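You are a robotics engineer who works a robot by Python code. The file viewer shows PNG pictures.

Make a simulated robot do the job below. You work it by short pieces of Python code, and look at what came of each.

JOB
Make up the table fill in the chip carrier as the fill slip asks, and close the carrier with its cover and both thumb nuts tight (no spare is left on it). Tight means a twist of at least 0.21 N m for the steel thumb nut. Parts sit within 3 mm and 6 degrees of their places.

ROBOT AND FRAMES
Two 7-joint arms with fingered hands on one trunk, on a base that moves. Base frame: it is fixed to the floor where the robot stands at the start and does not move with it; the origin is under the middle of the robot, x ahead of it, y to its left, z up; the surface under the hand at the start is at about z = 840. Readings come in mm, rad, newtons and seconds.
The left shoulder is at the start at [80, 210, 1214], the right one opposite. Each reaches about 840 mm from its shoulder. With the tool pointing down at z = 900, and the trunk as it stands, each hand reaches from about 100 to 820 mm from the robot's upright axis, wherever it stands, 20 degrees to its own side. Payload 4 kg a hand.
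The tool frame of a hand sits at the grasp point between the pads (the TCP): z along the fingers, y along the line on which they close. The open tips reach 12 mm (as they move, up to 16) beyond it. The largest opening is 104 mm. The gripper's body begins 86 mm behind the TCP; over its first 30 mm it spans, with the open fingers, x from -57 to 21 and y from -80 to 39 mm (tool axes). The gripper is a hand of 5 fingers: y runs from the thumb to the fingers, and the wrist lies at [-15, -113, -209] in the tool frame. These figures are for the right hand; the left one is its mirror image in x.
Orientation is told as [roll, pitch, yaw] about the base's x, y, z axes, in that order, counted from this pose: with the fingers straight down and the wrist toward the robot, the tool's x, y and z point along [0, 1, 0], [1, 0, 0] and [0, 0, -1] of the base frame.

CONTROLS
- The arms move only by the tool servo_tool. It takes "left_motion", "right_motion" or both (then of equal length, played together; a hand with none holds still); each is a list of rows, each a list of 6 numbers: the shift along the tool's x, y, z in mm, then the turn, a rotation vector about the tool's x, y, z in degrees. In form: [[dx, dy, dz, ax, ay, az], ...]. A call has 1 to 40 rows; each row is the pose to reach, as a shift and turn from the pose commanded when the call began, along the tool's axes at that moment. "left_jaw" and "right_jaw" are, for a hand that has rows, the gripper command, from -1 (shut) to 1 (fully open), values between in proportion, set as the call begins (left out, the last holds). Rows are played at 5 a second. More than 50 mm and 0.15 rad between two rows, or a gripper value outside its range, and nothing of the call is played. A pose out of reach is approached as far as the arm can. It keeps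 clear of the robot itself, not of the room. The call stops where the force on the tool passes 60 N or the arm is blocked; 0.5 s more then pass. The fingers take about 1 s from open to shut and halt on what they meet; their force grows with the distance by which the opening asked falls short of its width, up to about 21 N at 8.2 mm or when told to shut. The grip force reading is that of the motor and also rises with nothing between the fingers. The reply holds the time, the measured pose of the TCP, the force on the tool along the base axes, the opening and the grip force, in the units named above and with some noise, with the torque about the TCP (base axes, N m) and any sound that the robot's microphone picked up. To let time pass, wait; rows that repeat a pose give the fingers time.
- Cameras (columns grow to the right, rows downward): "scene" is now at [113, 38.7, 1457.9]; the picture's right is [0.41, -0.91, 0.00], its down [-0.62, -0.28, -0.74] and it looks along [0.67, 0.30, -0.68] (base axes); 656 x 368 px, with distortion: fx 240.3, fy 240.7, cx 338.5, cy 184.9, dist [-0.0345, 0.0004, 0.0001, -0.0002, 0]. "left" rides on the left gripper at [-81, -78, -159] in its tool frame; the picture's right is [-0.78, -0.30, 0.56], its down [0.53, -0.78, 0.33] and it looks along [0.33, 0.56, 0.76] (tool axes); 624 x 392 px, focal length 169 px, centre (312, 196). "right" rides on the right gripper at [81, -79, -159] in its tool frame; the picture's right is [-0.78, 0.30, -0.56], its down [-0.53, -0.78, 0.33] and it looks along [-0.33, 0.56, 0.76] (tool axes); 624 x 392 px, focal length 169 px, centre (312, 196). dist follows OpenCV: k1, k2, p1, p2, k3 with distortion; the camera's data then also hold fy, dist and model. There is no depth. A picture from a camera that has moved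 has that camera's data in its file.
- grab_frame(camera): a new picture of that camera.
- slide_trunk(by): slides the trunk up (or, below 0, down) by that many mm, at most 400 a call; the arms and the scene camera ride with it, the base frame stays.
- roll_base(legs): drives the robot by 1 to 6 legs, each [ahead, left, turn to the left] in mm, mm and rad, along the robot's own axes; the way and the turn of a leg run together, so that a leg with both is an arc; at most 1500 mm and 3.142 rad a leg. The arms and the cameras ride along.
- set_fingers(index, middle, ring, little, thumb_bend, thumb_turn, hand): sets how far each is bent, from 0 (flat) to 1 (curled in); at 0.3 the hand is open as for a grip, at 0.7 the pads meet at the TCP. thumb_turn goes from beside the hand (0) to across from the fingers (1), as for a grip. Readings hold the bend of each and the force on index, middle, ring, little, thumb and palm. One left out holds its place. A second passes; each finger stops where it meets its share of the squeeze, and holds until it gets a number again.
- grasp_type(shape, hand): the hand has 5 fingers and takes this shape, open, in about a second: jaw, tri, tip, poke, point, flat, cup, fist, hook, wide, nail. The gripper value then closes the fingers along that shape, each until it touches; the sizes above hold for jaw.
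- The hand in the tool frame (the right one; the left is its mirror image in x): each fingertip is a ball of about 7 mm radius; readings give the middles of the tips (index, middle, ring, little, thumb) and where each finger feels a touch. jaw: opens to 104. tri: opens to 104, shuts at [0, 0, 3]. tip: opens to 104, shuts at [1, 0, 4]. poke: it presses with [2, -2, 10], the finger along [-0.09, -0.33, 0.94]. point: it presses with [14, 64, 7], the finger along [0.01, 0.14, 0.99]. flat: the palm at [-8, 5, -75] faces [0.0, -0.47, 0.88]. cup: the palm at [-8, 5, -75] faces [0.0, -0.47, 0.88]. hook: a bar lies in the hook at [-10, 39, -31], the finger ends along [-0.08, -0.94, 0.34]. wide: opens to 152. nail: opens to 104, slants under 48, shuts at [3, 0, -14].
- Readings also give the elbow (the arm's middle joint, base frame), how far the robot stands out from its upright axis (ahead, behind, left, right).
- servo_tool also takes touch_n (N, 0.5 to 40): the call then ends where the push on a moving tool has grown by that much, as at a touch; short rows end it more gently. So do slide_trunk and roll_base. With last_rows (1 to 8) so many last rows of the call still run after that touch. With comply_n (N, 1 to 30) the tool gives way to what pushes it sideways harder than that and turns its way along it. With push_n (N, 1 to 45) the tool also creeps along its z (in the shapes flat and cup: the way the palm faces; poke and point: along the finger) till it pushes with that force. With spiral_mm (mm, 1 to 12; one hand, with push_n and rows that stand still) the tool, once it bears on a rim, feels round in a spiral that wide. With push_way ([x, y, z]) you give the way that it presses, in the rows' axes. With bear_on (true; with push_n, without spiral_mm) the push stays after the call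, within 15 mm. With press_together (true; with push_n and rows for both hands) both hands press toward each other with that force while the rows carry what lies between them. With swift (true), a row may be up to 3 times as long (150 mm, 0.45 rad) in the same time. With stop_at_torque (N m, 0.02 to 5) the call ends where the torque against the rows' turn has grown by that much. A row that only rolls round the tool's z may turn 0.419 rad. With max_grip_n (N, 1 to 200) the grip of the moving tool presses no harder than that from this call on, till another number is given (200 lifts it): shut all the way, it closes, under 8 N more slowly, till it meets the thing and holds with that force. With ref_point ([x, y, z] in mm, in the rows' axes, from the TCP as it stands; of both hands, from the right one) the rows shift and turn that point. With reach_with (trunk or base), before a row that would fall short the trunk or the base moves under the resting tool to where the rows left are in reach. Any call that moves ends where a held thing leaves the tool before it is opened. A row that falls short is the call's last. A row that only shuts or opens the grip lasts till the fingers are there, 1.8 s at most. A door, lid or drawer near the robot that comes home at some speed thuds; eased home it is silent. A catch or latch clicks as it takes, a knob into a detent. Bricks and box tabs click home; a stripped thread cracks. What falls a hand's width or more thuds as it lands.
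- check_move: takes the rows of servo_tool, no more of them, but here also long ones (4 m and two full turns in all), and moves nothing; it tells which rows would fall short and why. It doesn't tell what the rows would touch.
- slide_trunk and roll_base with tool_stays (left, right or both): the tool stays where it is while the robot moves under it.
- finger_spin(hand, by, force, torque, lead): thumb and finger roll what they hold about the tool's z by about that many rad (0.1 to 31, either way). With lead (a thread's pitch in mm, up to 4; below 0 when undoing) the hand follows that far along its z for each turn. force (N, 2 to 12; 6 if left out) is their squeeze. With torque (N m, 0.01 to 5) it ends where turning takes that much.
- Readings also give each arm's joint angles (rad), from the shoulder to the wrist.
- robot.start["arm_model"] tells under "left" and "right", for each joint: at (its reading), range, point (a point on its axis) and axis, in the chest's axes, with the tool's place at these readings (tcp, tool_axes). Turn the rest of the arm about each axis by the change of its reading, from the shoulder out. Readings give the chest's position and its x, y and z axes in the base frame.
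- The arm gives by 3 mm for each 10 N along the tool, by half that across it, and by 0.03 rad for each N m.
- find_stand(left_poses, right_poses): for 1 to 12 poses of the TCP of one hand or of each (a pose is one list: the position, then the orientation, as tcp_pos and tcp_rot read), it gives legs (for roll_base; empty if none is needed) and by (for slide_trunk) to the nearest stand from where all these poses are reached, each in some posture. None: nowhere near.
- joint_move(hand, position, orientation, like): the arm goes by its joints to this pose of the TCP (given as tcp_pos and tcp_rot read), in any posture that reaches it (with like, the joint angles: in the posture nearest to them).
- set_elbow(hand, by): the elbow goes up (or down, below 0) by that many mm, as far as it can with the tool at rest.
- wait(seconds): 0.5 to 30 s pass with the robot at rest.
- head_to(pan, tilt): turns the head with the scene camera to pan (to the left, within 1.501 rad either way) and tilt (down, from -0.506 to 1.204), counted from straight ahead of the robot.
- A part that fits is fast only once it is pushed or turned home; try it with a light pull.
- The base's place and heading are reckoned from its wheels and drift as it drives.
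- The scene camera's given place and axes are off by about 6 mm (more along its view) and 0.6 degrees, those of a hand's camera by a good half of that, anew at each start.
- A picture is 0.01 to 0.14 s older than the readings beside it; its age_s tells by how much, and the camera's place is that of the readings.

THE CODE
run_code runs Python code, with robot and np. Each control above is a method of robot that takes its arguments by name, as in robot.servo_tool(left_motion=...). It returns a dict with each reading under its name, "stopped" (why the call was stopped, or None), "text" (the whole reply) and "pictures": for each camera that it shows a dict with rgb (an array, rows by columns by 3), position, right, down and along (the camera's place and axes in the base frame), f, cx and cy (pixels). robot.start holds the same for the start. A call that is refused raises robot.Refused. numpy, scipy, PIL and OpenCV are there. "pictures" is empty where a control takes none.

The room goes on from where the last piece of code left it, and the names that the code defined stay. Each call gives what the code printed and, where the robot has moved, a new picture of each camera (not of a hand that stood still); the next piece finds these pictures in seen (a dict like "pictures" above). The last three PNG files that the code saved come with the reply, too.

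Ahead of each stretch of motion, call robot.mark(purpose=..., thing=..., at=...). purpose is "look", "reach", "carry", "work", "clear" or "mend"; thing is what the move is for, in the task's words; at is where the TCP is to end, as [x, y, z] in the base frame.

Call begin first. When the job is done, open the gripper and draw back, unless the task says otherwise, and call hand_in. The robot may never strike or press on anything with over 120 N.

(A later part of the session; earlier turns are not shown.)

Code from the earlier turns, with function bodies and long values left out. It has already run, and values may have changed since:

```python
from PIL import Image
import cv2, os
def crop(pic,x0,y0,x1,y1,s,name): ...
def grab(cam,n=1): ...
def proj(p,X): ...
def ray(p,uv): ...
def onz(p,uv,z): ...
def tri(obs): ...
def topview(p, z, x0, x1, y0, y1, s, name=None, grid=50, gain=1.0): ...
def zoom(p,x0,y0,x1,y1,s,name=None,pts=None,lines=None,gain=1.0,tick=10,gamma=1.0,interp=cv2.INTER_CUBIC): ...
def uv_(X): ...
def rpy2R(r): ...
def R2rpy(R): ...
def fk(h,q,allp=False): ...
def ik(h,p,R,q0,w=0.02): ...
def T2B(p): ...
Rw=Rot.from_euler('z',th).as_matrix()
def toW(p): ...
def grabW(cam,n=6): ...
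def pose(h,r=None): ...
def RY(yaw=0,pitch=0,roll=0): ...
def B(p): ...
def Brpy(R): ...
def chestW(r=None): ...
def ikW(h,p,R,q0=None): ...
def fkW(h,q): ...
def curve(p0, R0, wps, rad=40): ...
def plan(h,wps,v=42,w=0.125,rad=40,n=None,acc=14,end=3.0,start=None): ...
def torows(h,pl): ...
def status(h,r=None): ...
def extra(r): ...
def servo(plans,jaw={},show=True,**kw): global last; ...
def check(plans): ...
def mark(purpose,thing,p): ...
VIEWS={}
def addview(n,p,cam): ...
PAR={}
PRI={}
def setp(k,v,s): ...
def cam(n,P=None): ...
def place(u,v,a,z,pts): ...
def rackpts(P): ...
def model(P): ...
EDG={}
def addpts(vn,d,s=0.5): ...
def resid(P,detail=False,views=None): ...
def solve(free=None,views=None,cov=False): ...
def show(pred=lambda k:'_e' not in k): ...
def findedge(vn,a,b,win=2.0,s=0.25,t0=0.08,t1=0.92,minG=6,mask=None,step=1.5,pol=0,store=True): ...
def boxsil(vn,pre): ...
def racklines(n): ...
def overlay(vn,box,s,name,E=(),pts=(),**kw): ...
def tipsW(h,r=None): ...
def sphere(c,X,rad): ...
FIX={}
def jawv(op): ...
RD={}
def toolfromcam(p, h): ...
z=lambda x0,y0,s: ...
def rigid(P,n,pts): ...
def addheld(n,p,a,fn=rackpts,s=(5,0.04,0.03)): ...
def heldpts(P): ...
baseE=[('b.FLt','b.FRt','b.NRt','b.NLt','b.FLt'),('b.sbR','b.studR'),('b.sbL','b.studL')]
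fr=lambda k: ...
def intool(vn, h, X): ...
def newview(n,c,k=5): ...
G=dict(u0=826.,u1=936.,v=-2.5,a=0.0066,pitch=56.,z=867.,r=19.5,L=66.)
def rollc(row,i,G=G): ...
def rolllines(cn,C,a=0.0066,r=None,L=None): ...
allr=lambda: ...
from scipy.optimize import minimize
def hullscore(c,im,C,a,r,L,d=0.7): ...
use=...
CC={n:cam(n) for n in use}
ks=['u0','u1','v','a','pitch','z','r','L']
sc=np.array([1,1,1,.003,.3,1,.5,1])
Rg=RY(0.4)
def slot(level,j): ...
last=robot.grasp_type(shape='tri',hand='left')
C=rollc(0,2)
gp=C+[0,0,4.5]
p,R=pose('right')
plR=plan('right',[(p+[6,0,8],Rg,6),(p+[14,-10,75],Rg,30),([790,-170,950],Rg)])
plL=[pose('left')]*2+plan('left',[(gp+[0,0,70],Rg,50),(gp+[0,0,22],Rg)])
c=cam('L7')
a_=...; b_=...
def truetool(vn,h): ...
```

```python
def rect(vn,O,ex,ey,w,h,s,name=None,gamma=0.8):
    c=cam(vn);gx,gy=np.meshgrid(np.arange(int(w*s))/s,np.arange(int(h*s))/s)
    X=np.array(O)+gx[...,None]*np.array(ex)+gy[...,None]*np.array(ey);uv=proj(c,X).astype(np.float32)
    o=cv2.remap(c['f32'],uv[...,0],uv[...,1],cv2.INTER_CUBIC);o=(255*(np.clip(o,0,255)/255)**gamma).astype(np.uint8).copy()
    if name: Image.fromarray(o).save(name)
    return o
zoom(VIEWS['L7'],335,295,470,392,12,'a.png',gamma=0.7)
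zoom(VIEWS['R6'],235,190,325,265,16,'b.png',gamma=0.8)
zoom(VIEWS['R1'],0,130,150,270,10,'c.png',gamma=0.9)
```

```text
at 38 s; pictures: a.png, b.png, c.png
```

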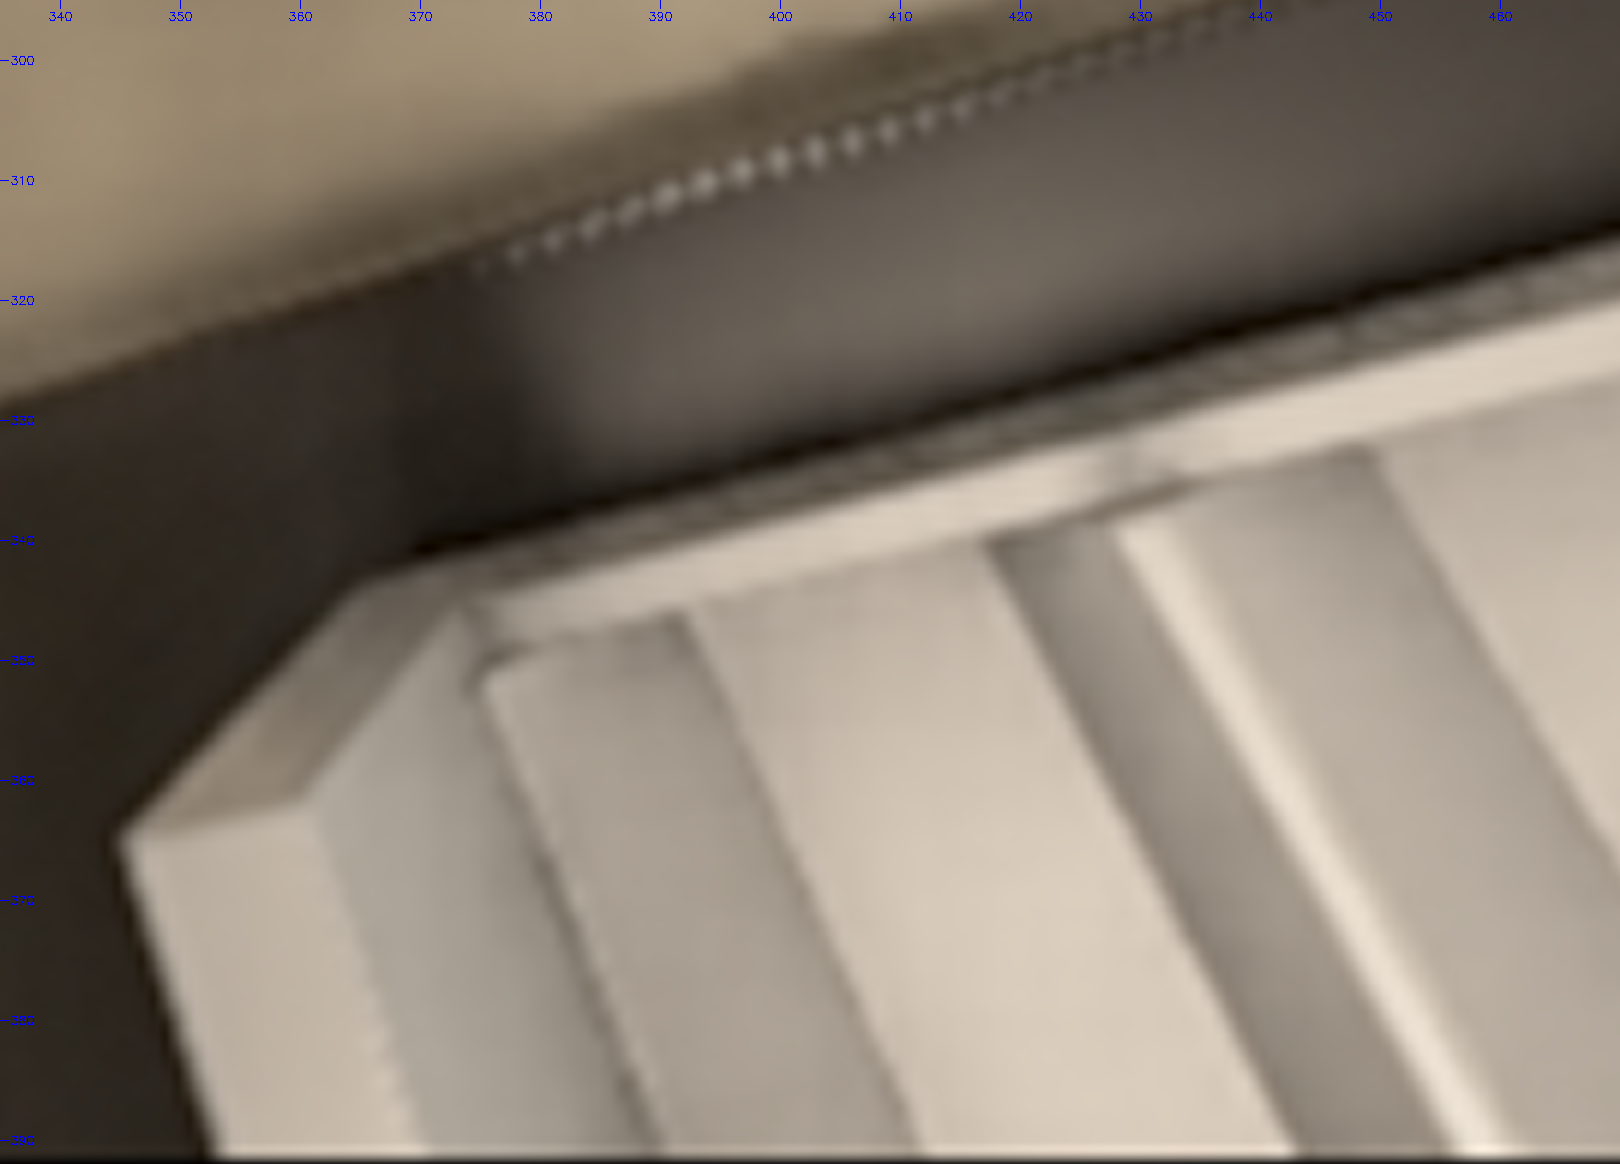

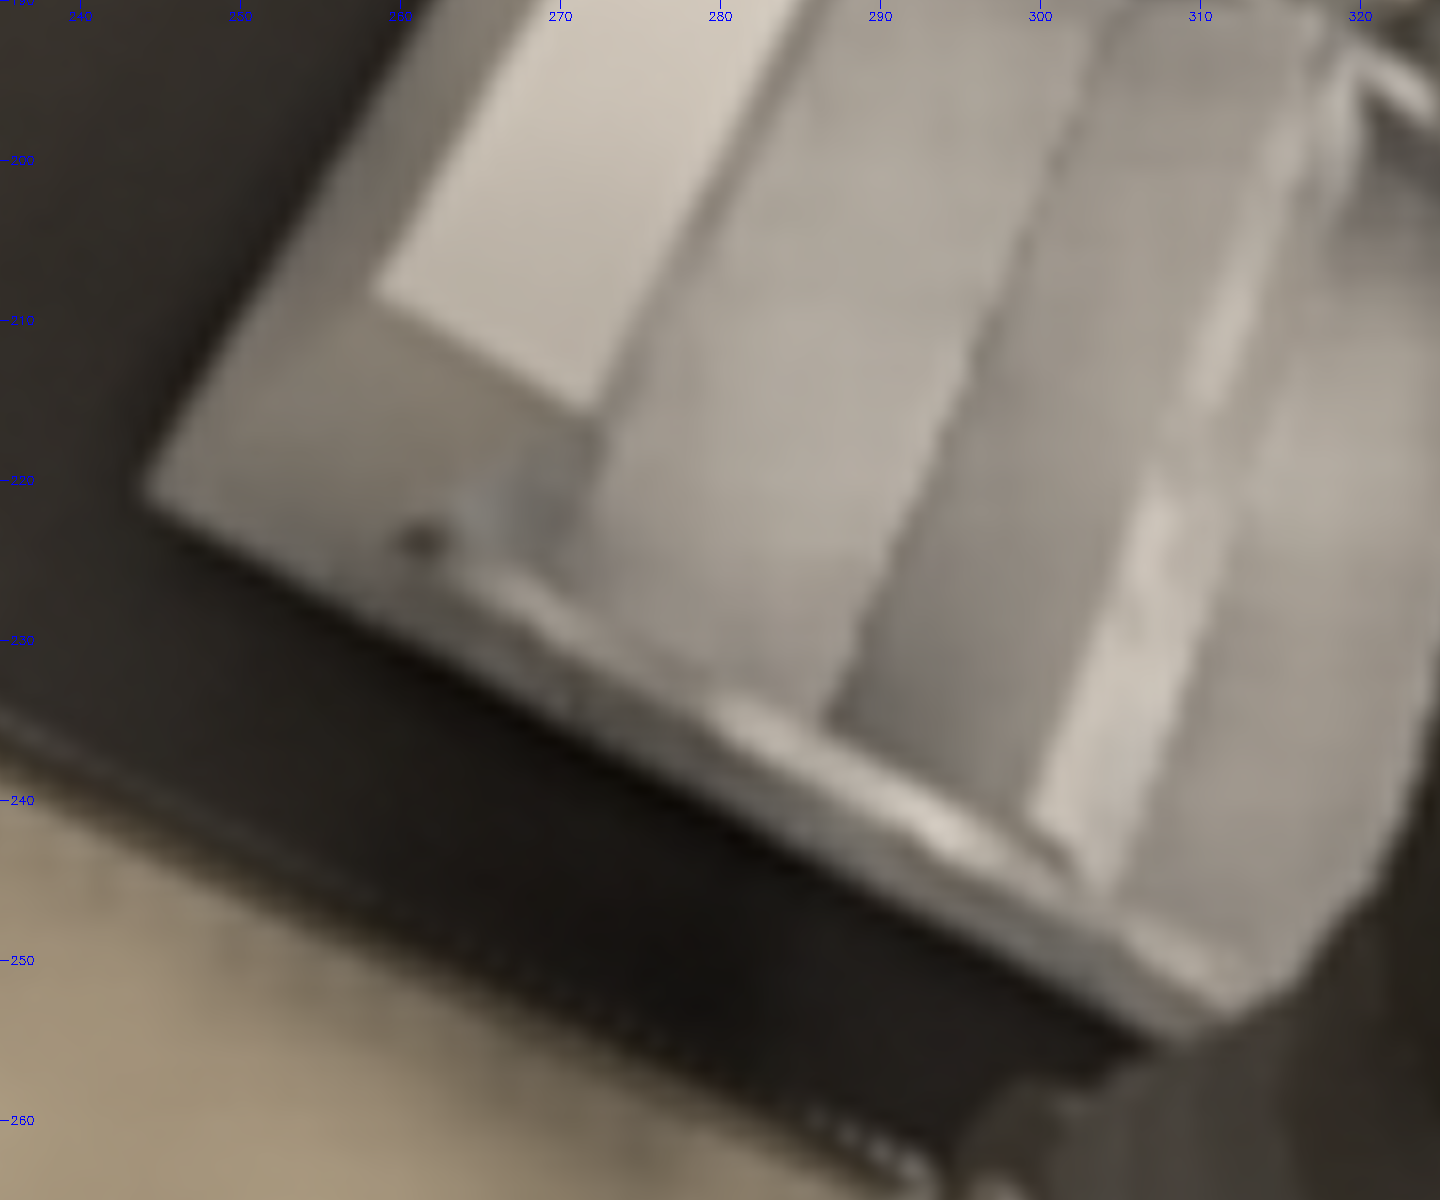

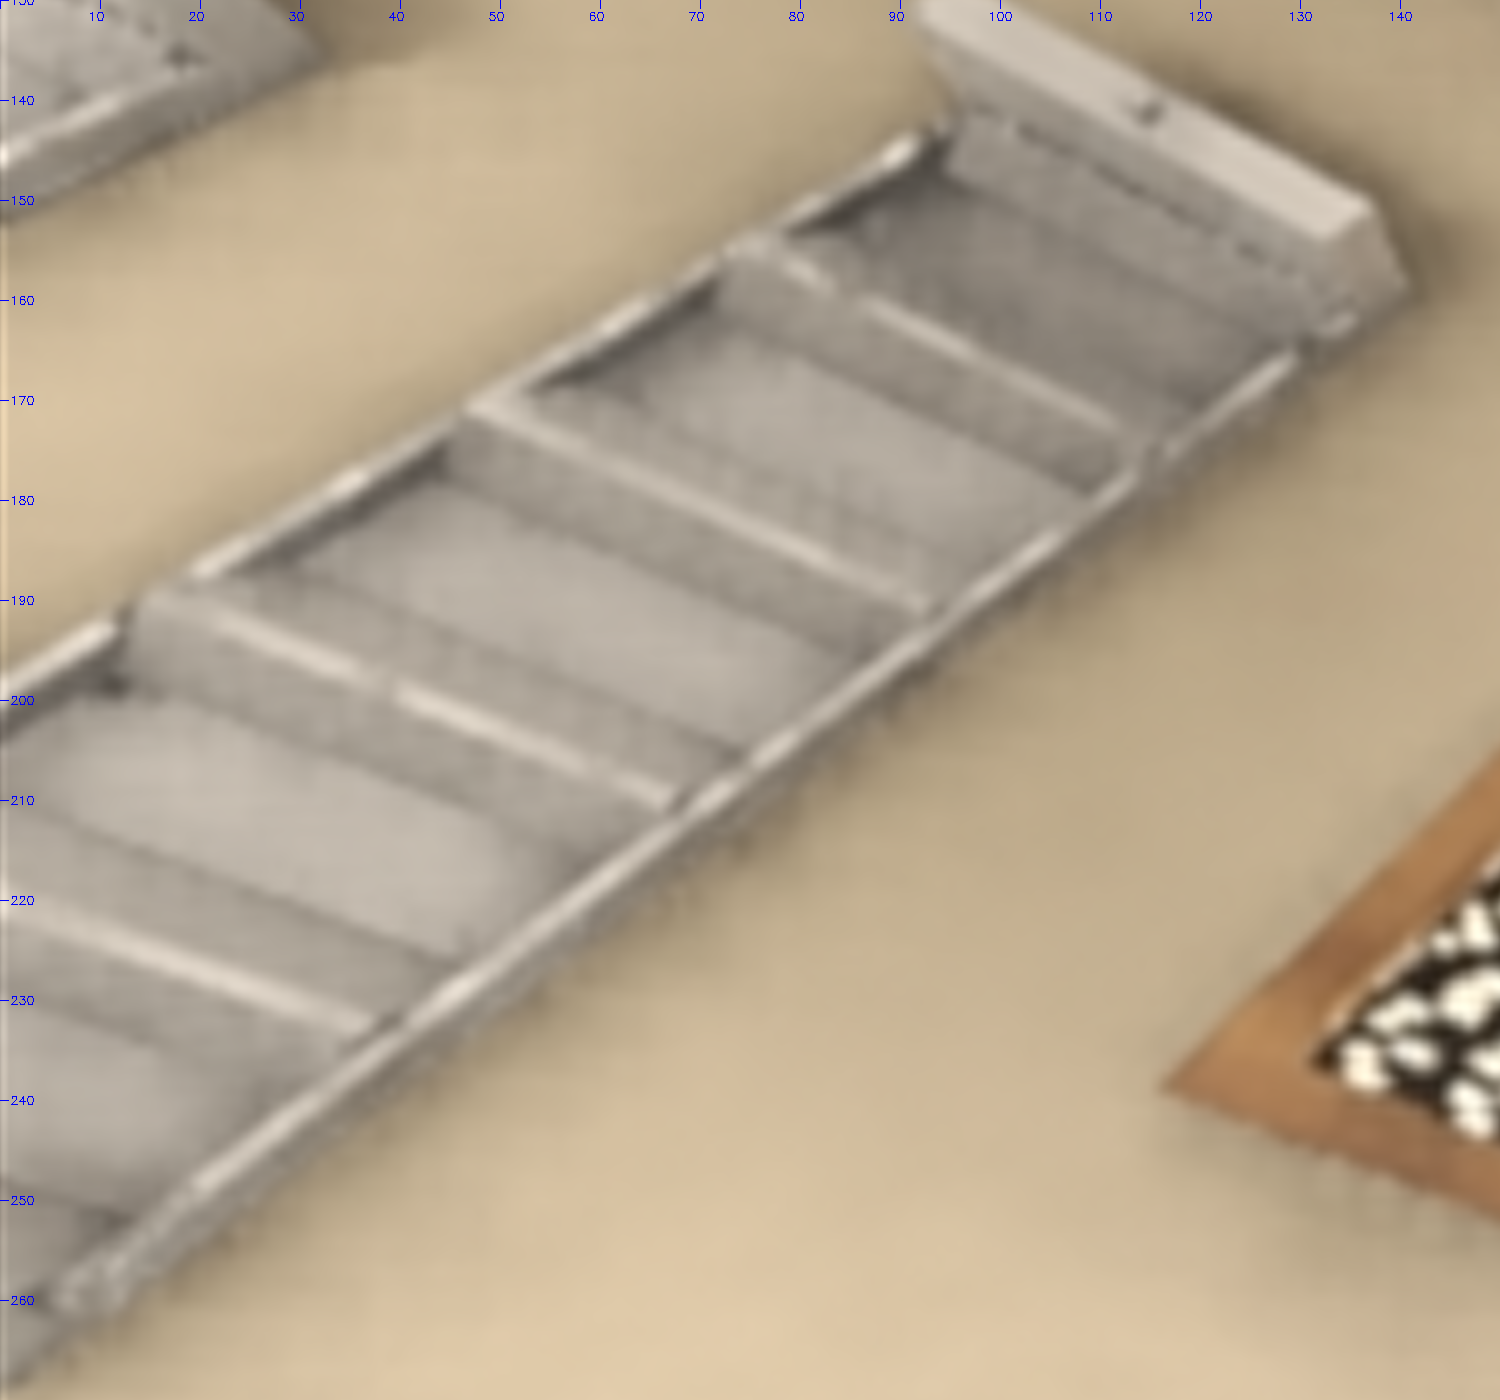

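```python
rpose=pose
_pc={}
def pose(h,r=None):
    if r is not None: return rpose(h,r)
    if _pc.get(h,(None,))[0] is not last:
        p=toW(robot.grab_frame(camera=h)['pictures'][h]);t,R=toolfromcam(p,h);U,_,Vt=np.linalg.svd(R);_pc[h]=(last,t,U@Vt)
    return _pc[h][1].copy(),_pc[h][2].copy()
def status(h,r=None):
    r=r or last;p,R=pose(h)
    return f"{h} p={p.round(1)} rpy={np.degrees(R2rpy(R)).round(2)} rd={(rpose(h,r)[0]-p).round(1)} F={(Rw.T@np.array(r[h+'_wrist_force'])).round(1)} T={(Rw.T@np.array(r[h+'_ft_torque'])).round(2)} open={r[h+'_opening']} grip={r[h+'_grip_force']} ff={r[h+'_finger forces']} elbow={(Rw.T@np.array(r[h+'_elbow'])).round(0)} touch={r.get(h+'_touch')}"
def extra(r):
    out=[]
    for ln in r['text'].split('\n'):
        k=ln.split(':')[0]
        if k.startswith(('left_','right_','stopped')) or 'joints allow' in k or k in('clock','trunk travel left (down, up)','robot x, y, heading','stands out','chest position','chest axes','head pan, tilt'): continue
        out.append(ln)
    return ' | '.join(out)
def tipsW(h):
    p,R=pose(h);return p+np.array(last[h+'_fingertips'])@R.T
G['v']=-1.7
C=rollc(0,2);gp=C+[0,0,4.0]
r=servo({'left':plan('left',[(gp,Rg)],v=14,acc=6)})
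p,R=pose('left')
r=servo({'left':[(p,R)]*4},jaw={'left':-1},max_grip_n=12)
print(r['left_fingertips'])
newview('L8','left');c=cam('L8')
overlay('L8',(250,150,400,300),9,'a.png',rolllines(None,C)+[sphere(c,X,6.3) for X in tipsW('left')[[0,1,4]]],gamma=0.7)
```

```text
t 39.3 rows 4 stopped None 
  left p=[822.7 133.9 871.2] rpy=[-0.01  0.09  0.07] rd=[-0.3 -1.5  0. ] F=[0.2 1.1 1.3] T=[-0.05 -0.02 -0.01] open=82.7 grip=0.0 ff=[0.1, 0.1, 0.1, 0.0, 0.0, 0.0] elbow=[ 479.  336. 1024.] touch=None
t 41.2 rows 4 stopped None 
  left p=[822.6 134.  871.2] rpy=[-0.01  0.04  0.07] rd=[-0.2 -1.4 -0. ] F=[-0.7 -0.1  0.1] T=[ 0.02 -0.01 -0.05] open=60.4 grip=11.8 ff=[5.8, 5.4, 0.1, 0.0, 11.7, 0.1] elbow=[ 479.  336. 1024.] touch=[[-8.8, 33.3, 3.5], [9.1, 33.4, 3.7], None, None, [-0.1, -33.1, 2.3]]
[[-9.0, 38.1, 4.1], [8.8, 37.6, 4.0], [25.2, -6.3, -62.4], [36.5, -6.7, -68.1], [-0.3, -37.8, 3.5]]
at 41 s; pictures: scene, left, a.png
```

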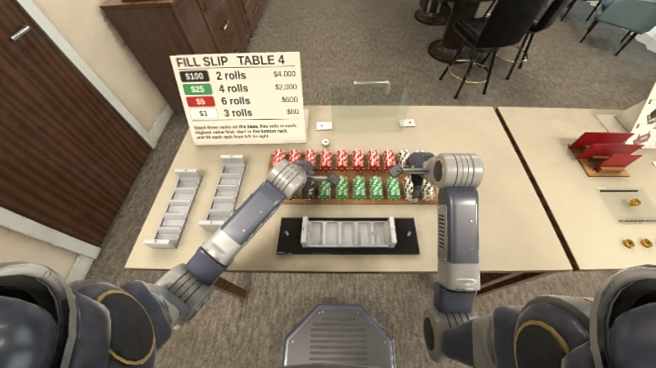

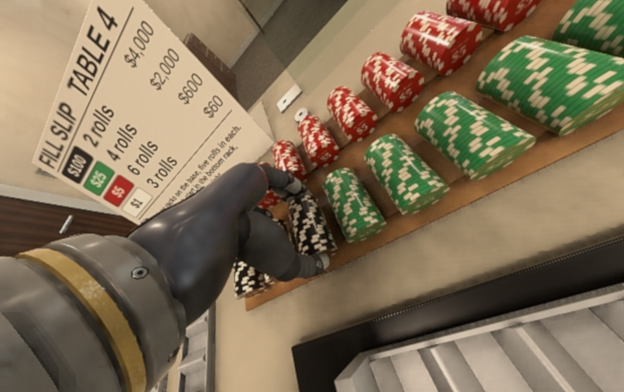

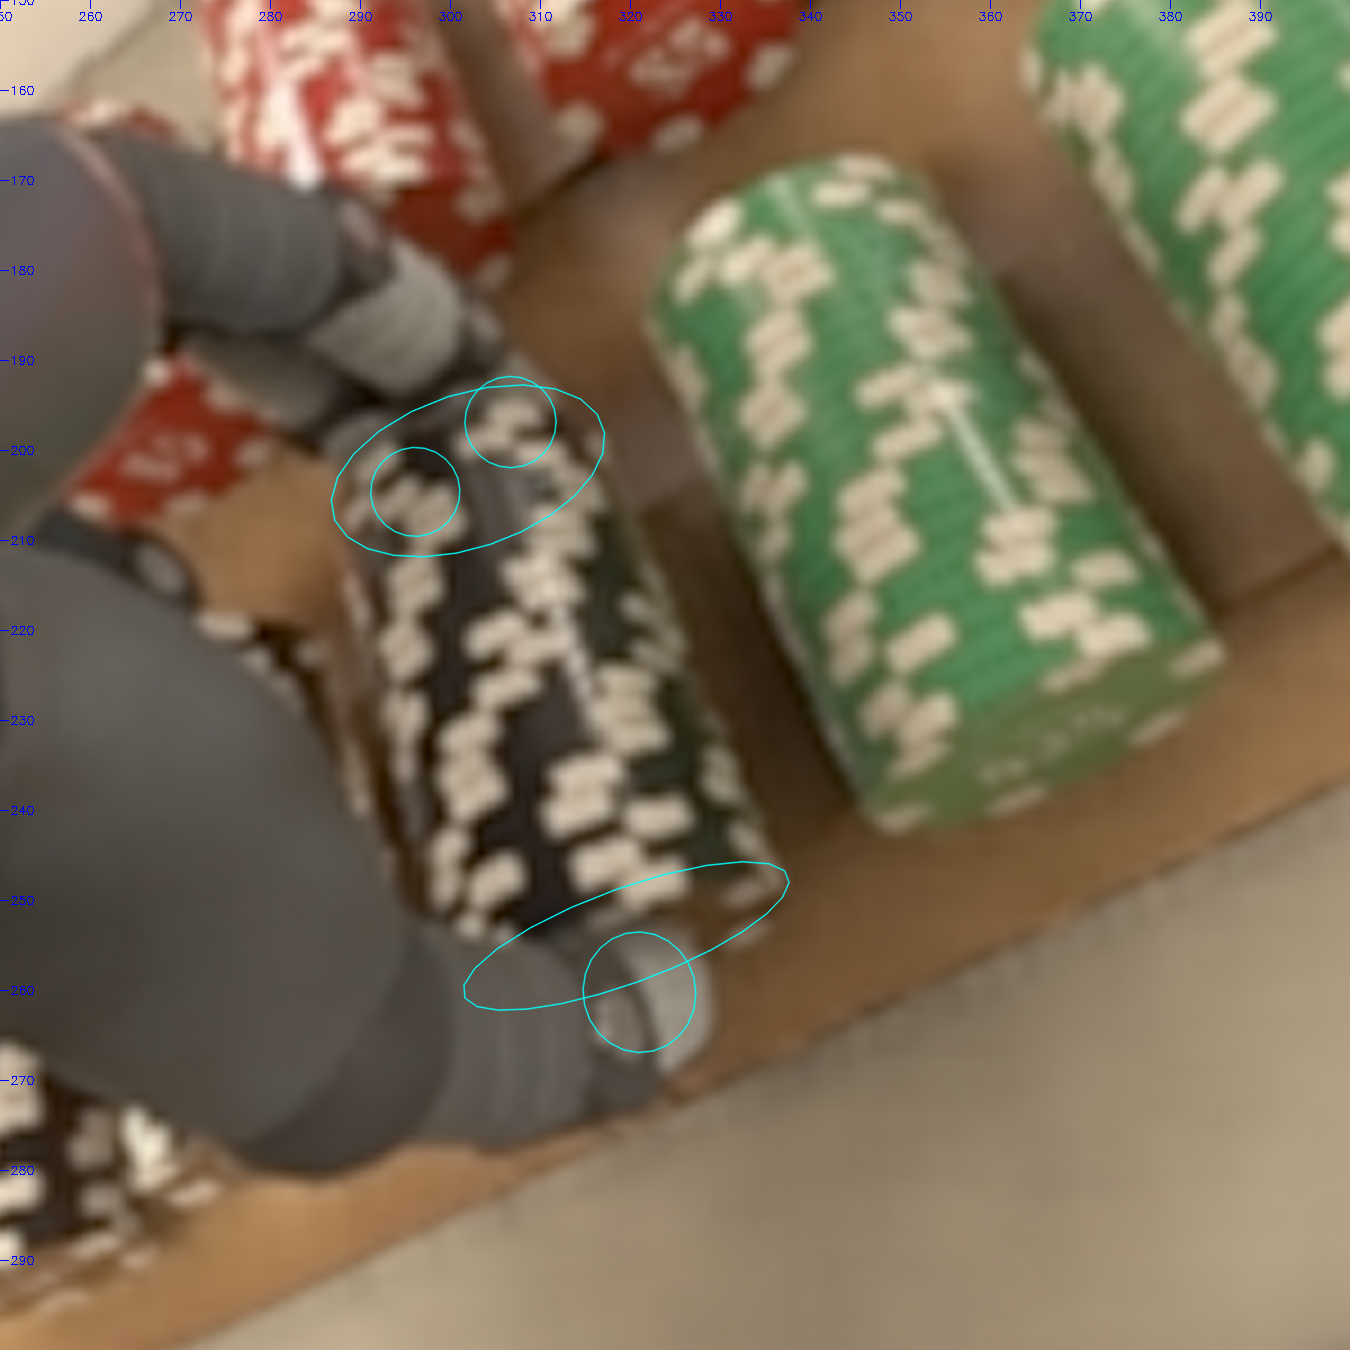

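```python
def slot(level,j): 
    y=(2-j)*46.0
    return np.array([673.2-0.009*y,7.2+y,854.0+45*level+22.5])
p,R=pose('left');off=np.array([0,C[1]-p[1],C[2]-p[2]])
T=slot(0,0)-off;Rp=RY(0.5)
mark('carry','black $100 roll',T)
pl=plan('left',[(p+[0,0,62],Rp,35),(np.r_[T[0],T[1]-2,p[2]+62],Rp,30),(T+[0,-1.5,14],Rp)],v=36)
r=servo({'left':pl})
print(r['left_fingertips'])
newview('L9','left');c=cam('L9');p,R=pose('left')
overlay('L9',(240,150,480,330),7,'a.png',rolllines(None,p+off)+racklines('H6'),gamma=0.7)
```

```text
t 43.4 rows 9 stopped None 
  left p=[674.6  97.3 892.3] rpy=[ 0.13 -0.36  0.72] rd=[-0.6 -1.   0.5] F=[-1.  -0.5 -2.2] T=[-0.    0.03  0.01] open=60.3 grip=11.9 ff=[5.9, 5.4, 0.0, 0.0, 11.4, 0.0] elbow=[ 414.  360. 1021.] touch=[[-9.0, 32.4, 4.8], [9.0, 33.2, 3.3], None, None, [-0.4, -32.6, 3.0]]
[[-9.0, 38.1, 4.1], [8.8, 37.6, 4.0], [25.5, -4.1, -65.7], [37.2, -5.4, -71.2], [-0.3, -37.8, 3.5]]
at 43 s; pictures: scene, left, a.png
```

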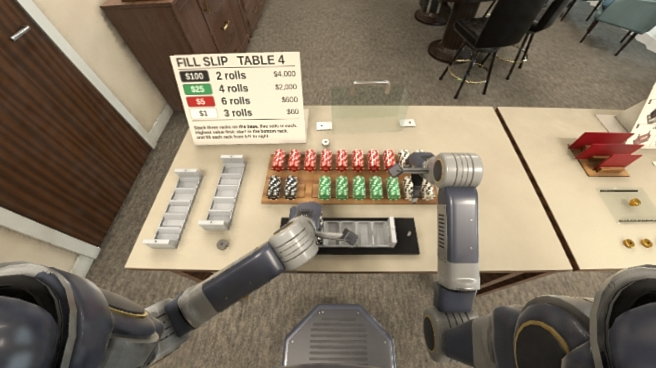

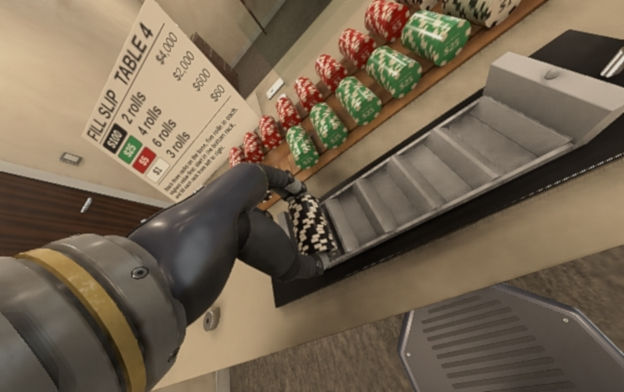

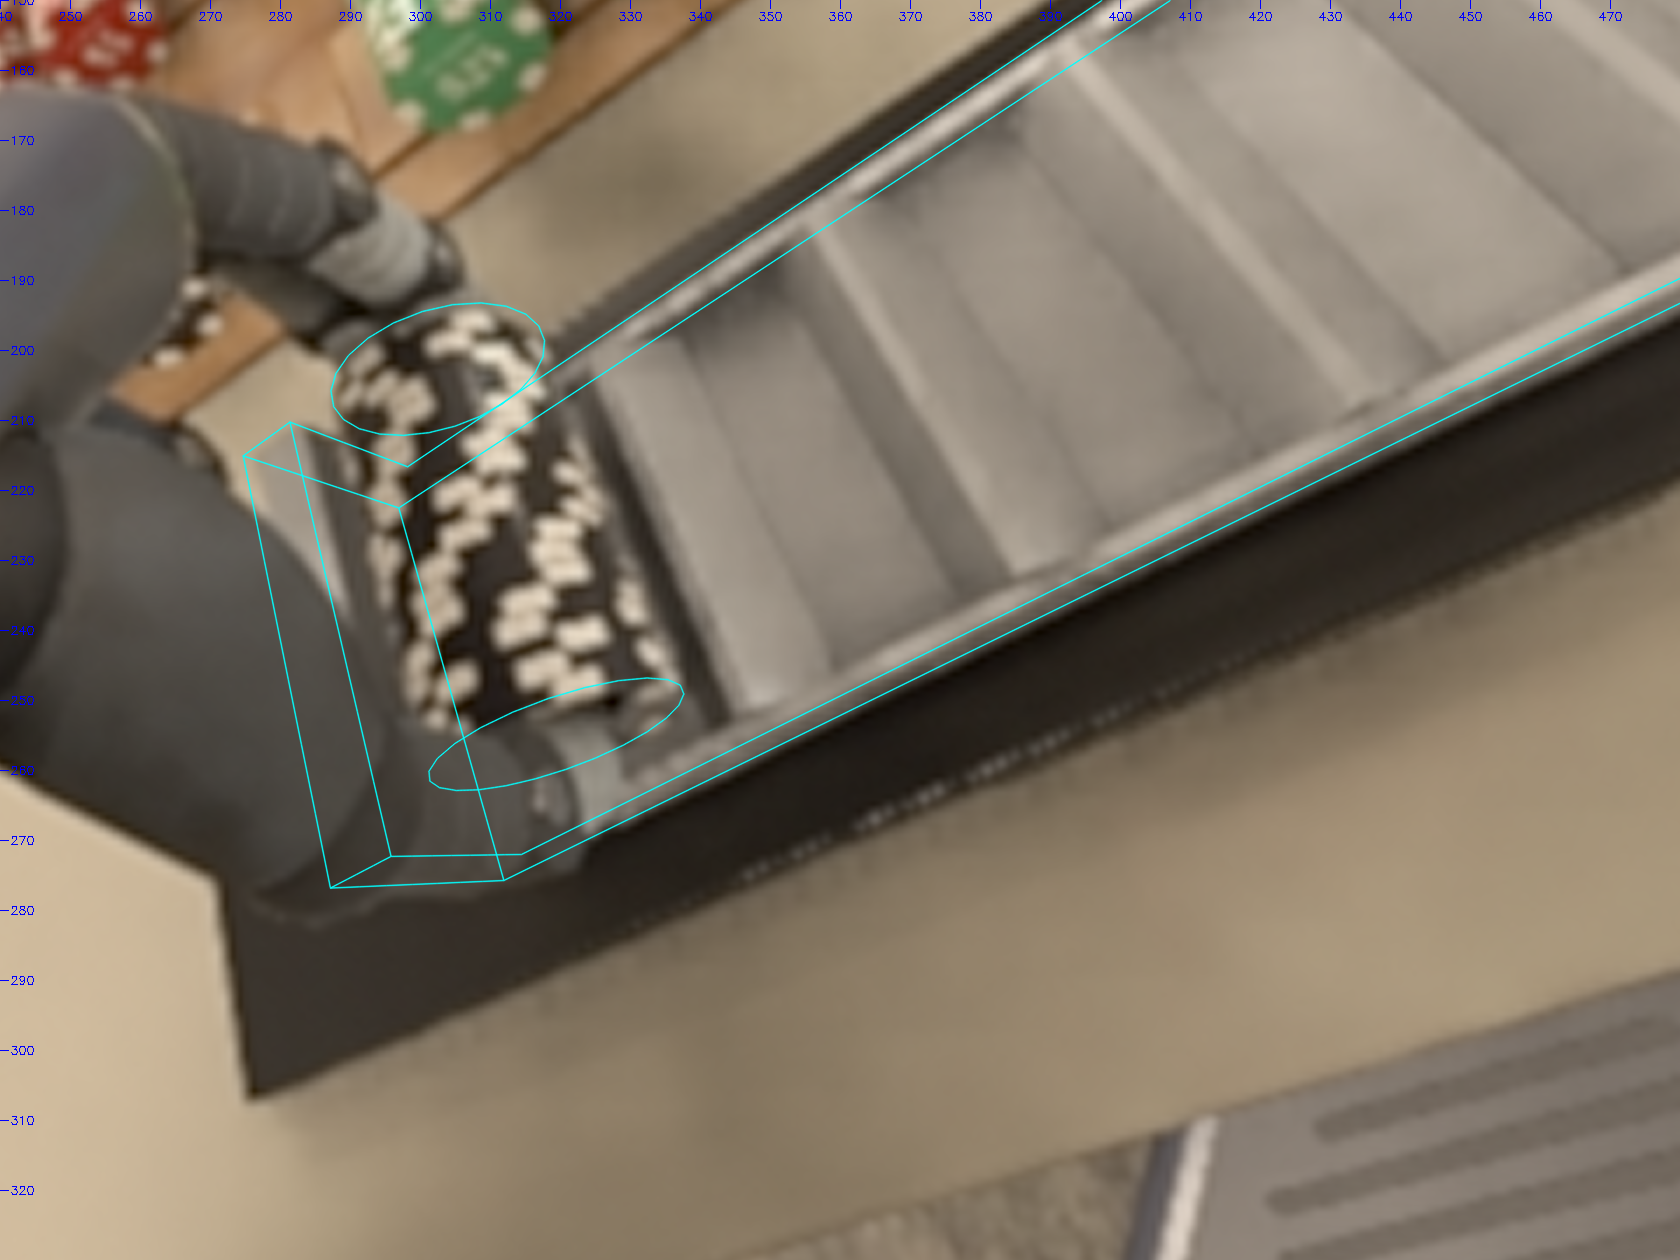

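```python
EDG.pop(('L7','H6.LFis','H6.RFis'),None)
findedge('L7','H6.LFob','H6.RFob',minG=10,win=1.5)
for a_,b_ in [('RNot','RFot'),('RNit','RFit'),('RNot','RNit'),('RFot','RFit'),('RNot','RNob'),('RFit','RFis'),('RNit','RNis')]: findedge('L9','H6.'+a_,'H6.'+b_,win=2.5,minG=5,t0=0.15,t1=0.85)
findedge('L9','H6.LNob','H6.RNob',minG=15,win=2.5,t0=0.25);findedge('L9','H6.LFis','H6.RFis',minG=15,win=2,t0=0.3,t1=0.75)
findedge('L9','b.FLt','b.FRt',minG=25,t0=0.4,t1=0.65);findedge('L9','b.FRt','b.NRt',minG=25,win=3);findedge('L9','b.FLt','b.NLt',minG=25,t0=0.7);findedge('L9','b.NLb','b.NRb',minG=15,t0=0.03,t1=0.3)
a_,b_=boxsil('L9','t.')[1];findedge('L9',a_,b_,minG=15,s=0.35,t0=0.35,t1=0.7)
solve();show(lambda k:k.startswith(('H6','b_','zt','r_','pin','stud','left_m','right_m')))
print(truetool('L9','left')[0]-pose('left')[0])
overlay('L9',(460,20,624,190),8,'a.png',racklines('H6')+baseE,['H6.pinR'],gamma=0.6)
zoom(VIEWS['L9'],460,20,624,190,8,'b.png',gamma=0.6)
```

```text
left_m0=4.75(0.56)  left_m1=0.44(0.56)  left_m2=3.62(0.77)  left_m3=-0.03(0.10)  left_m4=-0.08(0.08)  left_m5=0.07(0.07)  right_m0=-0.19(0.53)  right_m1=1.58(0.51)  right_m2=-3.83(0.76)  right_m3=-0.03(0.07)  right_m4=0.13(0.08)  right_m5=0.01(0.06)  zt=842.39(0.79)  b_u=673.44(0.55)  b_v=7.19(0.40)  b_a=0.44(0.06)  b_h=10.52(0.27)  b_l=199.33(0.20)  b_w=54.19(0.08)  pin=120.91(0.21)  pinh=3.46(0.43)  stud=175.25(0.25)  studh=20.70(0.34)  r_l=127.20(0.17)  r_w=37.82(0.06)  r_t=12.02(0.05)  r_h=44.37(0.24)  r_s=10.46(0.32)  H6_u=673.55(0.55)  H6_v=6.51(0.41)  H6_z=855.68(0.84)  H6_a=0.69(0.07)  H6_rx=-0.42(0.08)  H6_ry=0.03(0.14)
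[-0.7   1.1   1.24]
at 43 s; pictures: a.png, b.png
```

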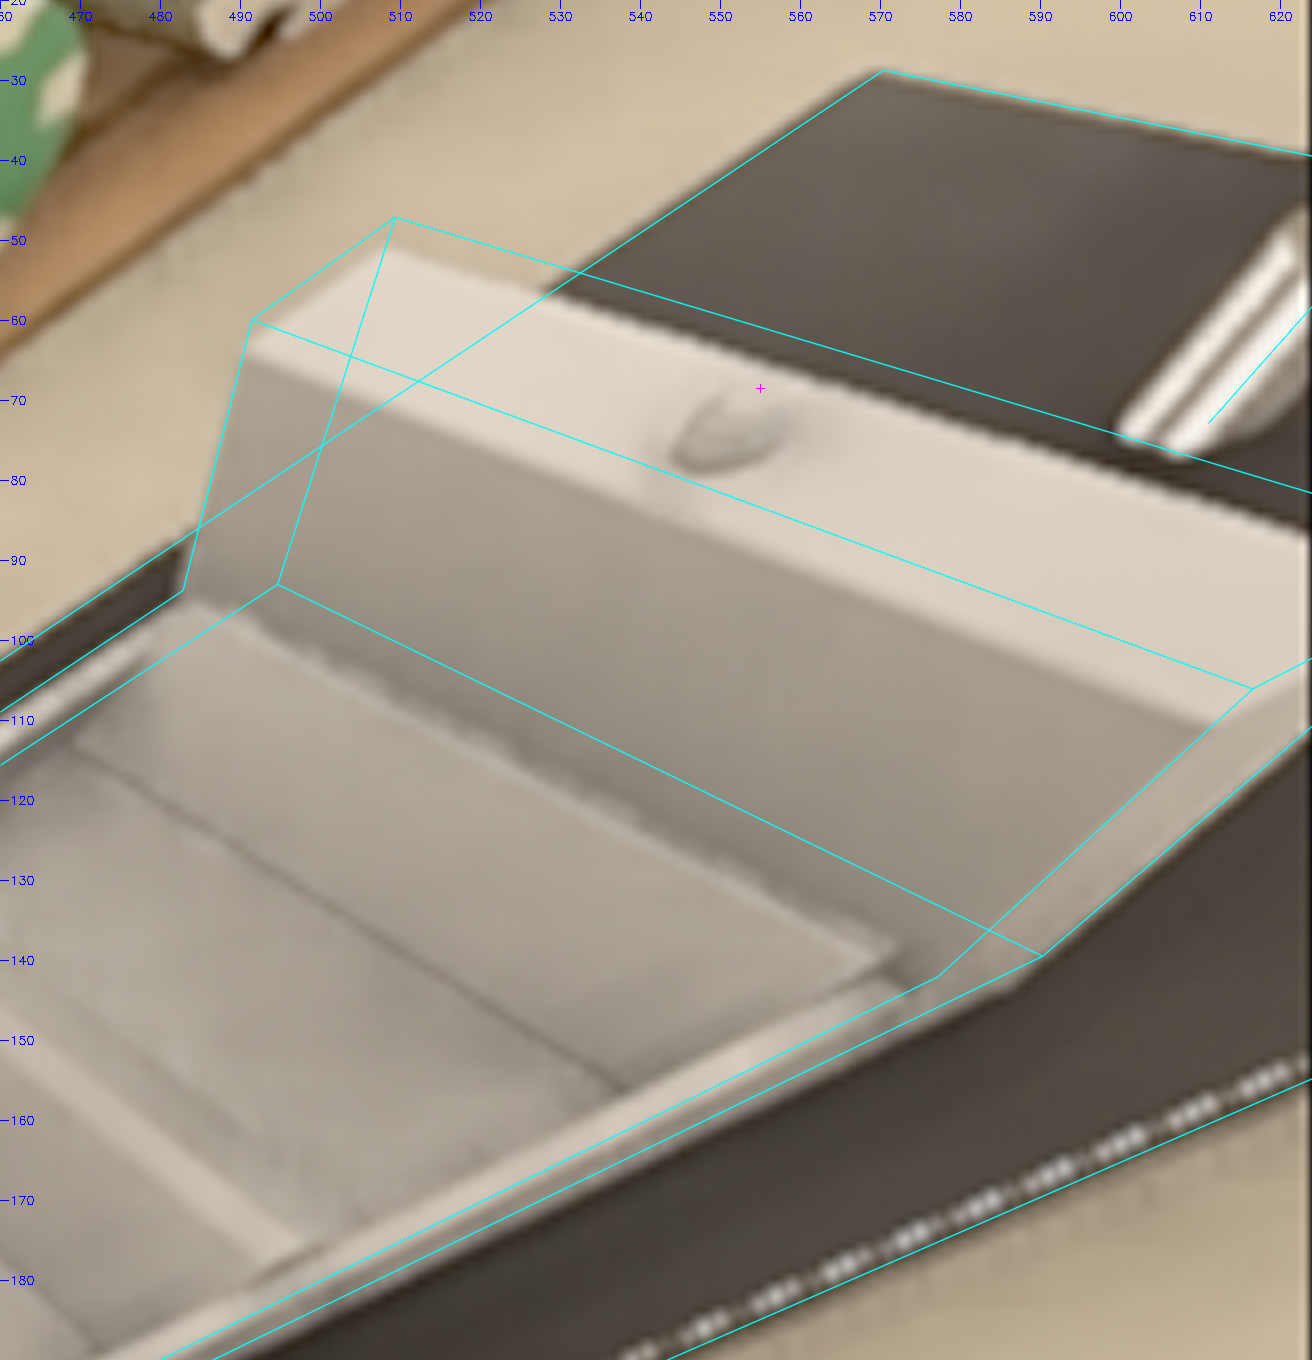

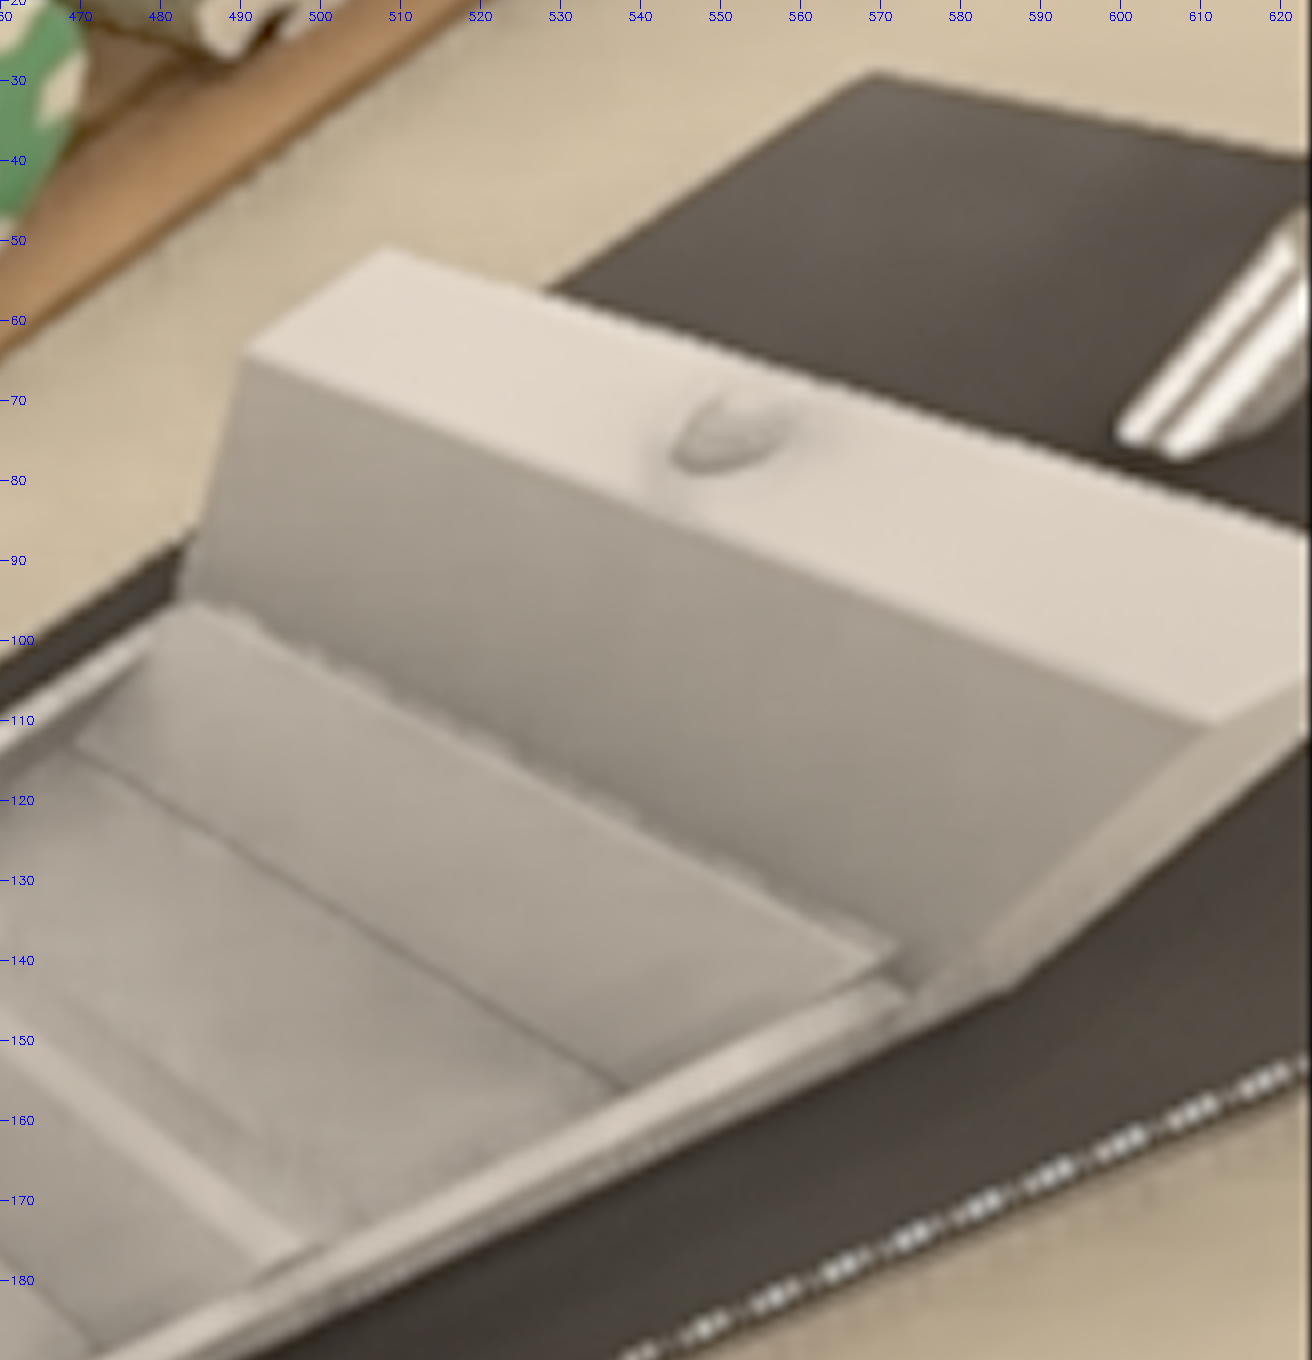

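```python
for k in [k for k in EDG if k[0]=='L9' and k[1].startswith('H6')]: EDG.pop(k)
a=z(460,20,8)
addpts('L9',{'H6.RFot':a(388,246),'H6.RFit':a(243,353),'H6.RNit':a(1212,725),'H6.RNob':a(1008,990),'b.FRt':a(876,69),'H6.pbR':a(728,447)},0.4)
solve()
for a_,b_ in [('RNot','RFot'),('RNit','RFit'),('RNot','RNit'),('RFot','RFit'),('RNot','RNob'),('RFit','RFis')]: findedge('L9','H6.'+a_,'H6.'+b_,win=2.5,minG=5,t0=0.15,t1=0.85)
findedge('L9','H6.LNob','H6.RNob',minG=15,win=2.5,t0=0.25)
solve();show(lambda k:k.startswith(('H6','b_','zt','r_','pin','stud','left_m','right_m')))
for k,e in resid(PAR,True).items():
    if k[1].startswith('H6') and abs(e[0])>0.4: print(k,e)
print(truetool('L9','left')[0]-pose('left')[0])
overlay('L9',(240,20,624,330),4,'a.png',racklines('H6')+baseE,['H6.pinR'],gamma=0.6)
```

```text
left_m0=5.56(0.56)  left_m1=-0.11(0.55)  left_m2=3.02(0.77)  left_m3=-0.10(0.10)  left_m4=-0.26(0.08)  left_m5=0.19(0.06)  right_m0=-0.42(0.53)  right_m1=1.40(0.51)  right_m2=-4.06(0.76)  right_m3=-0.06(0.07)  right_m4=0.12(0.08)  right_m5=-0.01(0.06)  zt=842.17(0.79)  b_u=673.26(0.55)  b_v=7.52(0.40)  b_a=0.43(0.06)  b_h=10.86(0.26)  b_l=199.33(0.20)  b_w=54.15(0.07)  pin=120.95(0.19)  pinh=3.37(0.42)  stud=175.28(0.25)  studh=20.60(0.34)  r_l=127.19(0.16)  r_w=37.71(0.06)  r_t=12.14(0.05)  r_h=45.01(0.21)  r_s=11.70(0.31)  H6_u=673.14(0.55)  H6_v=7.02(0.41)  H6_z=853.88(0.82)  H6_a=0.53(0.06)  H6_rx=0.00(0.07)  H6_ry=-0.08(0.13)
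('L9', 'H6.RFot') [-0.43 -0.09]
('L7', 'H6.LFot', 'H6.LFit') [-0.47  1.37  6.  ]
('L9', 'H6.RNot', 'H6.RFot') [ 0.43  0.19 60.  ]
('L9', 'H6.RNit', 'H6.RFit') [-0.44  0.12 59.  ]
('L9', 'H6.LNob', 'H6.RNob') [-0.43  1.15 40.  ]
[-0.79  0.65  1.44]
at 43 s; pictures: a.png
```

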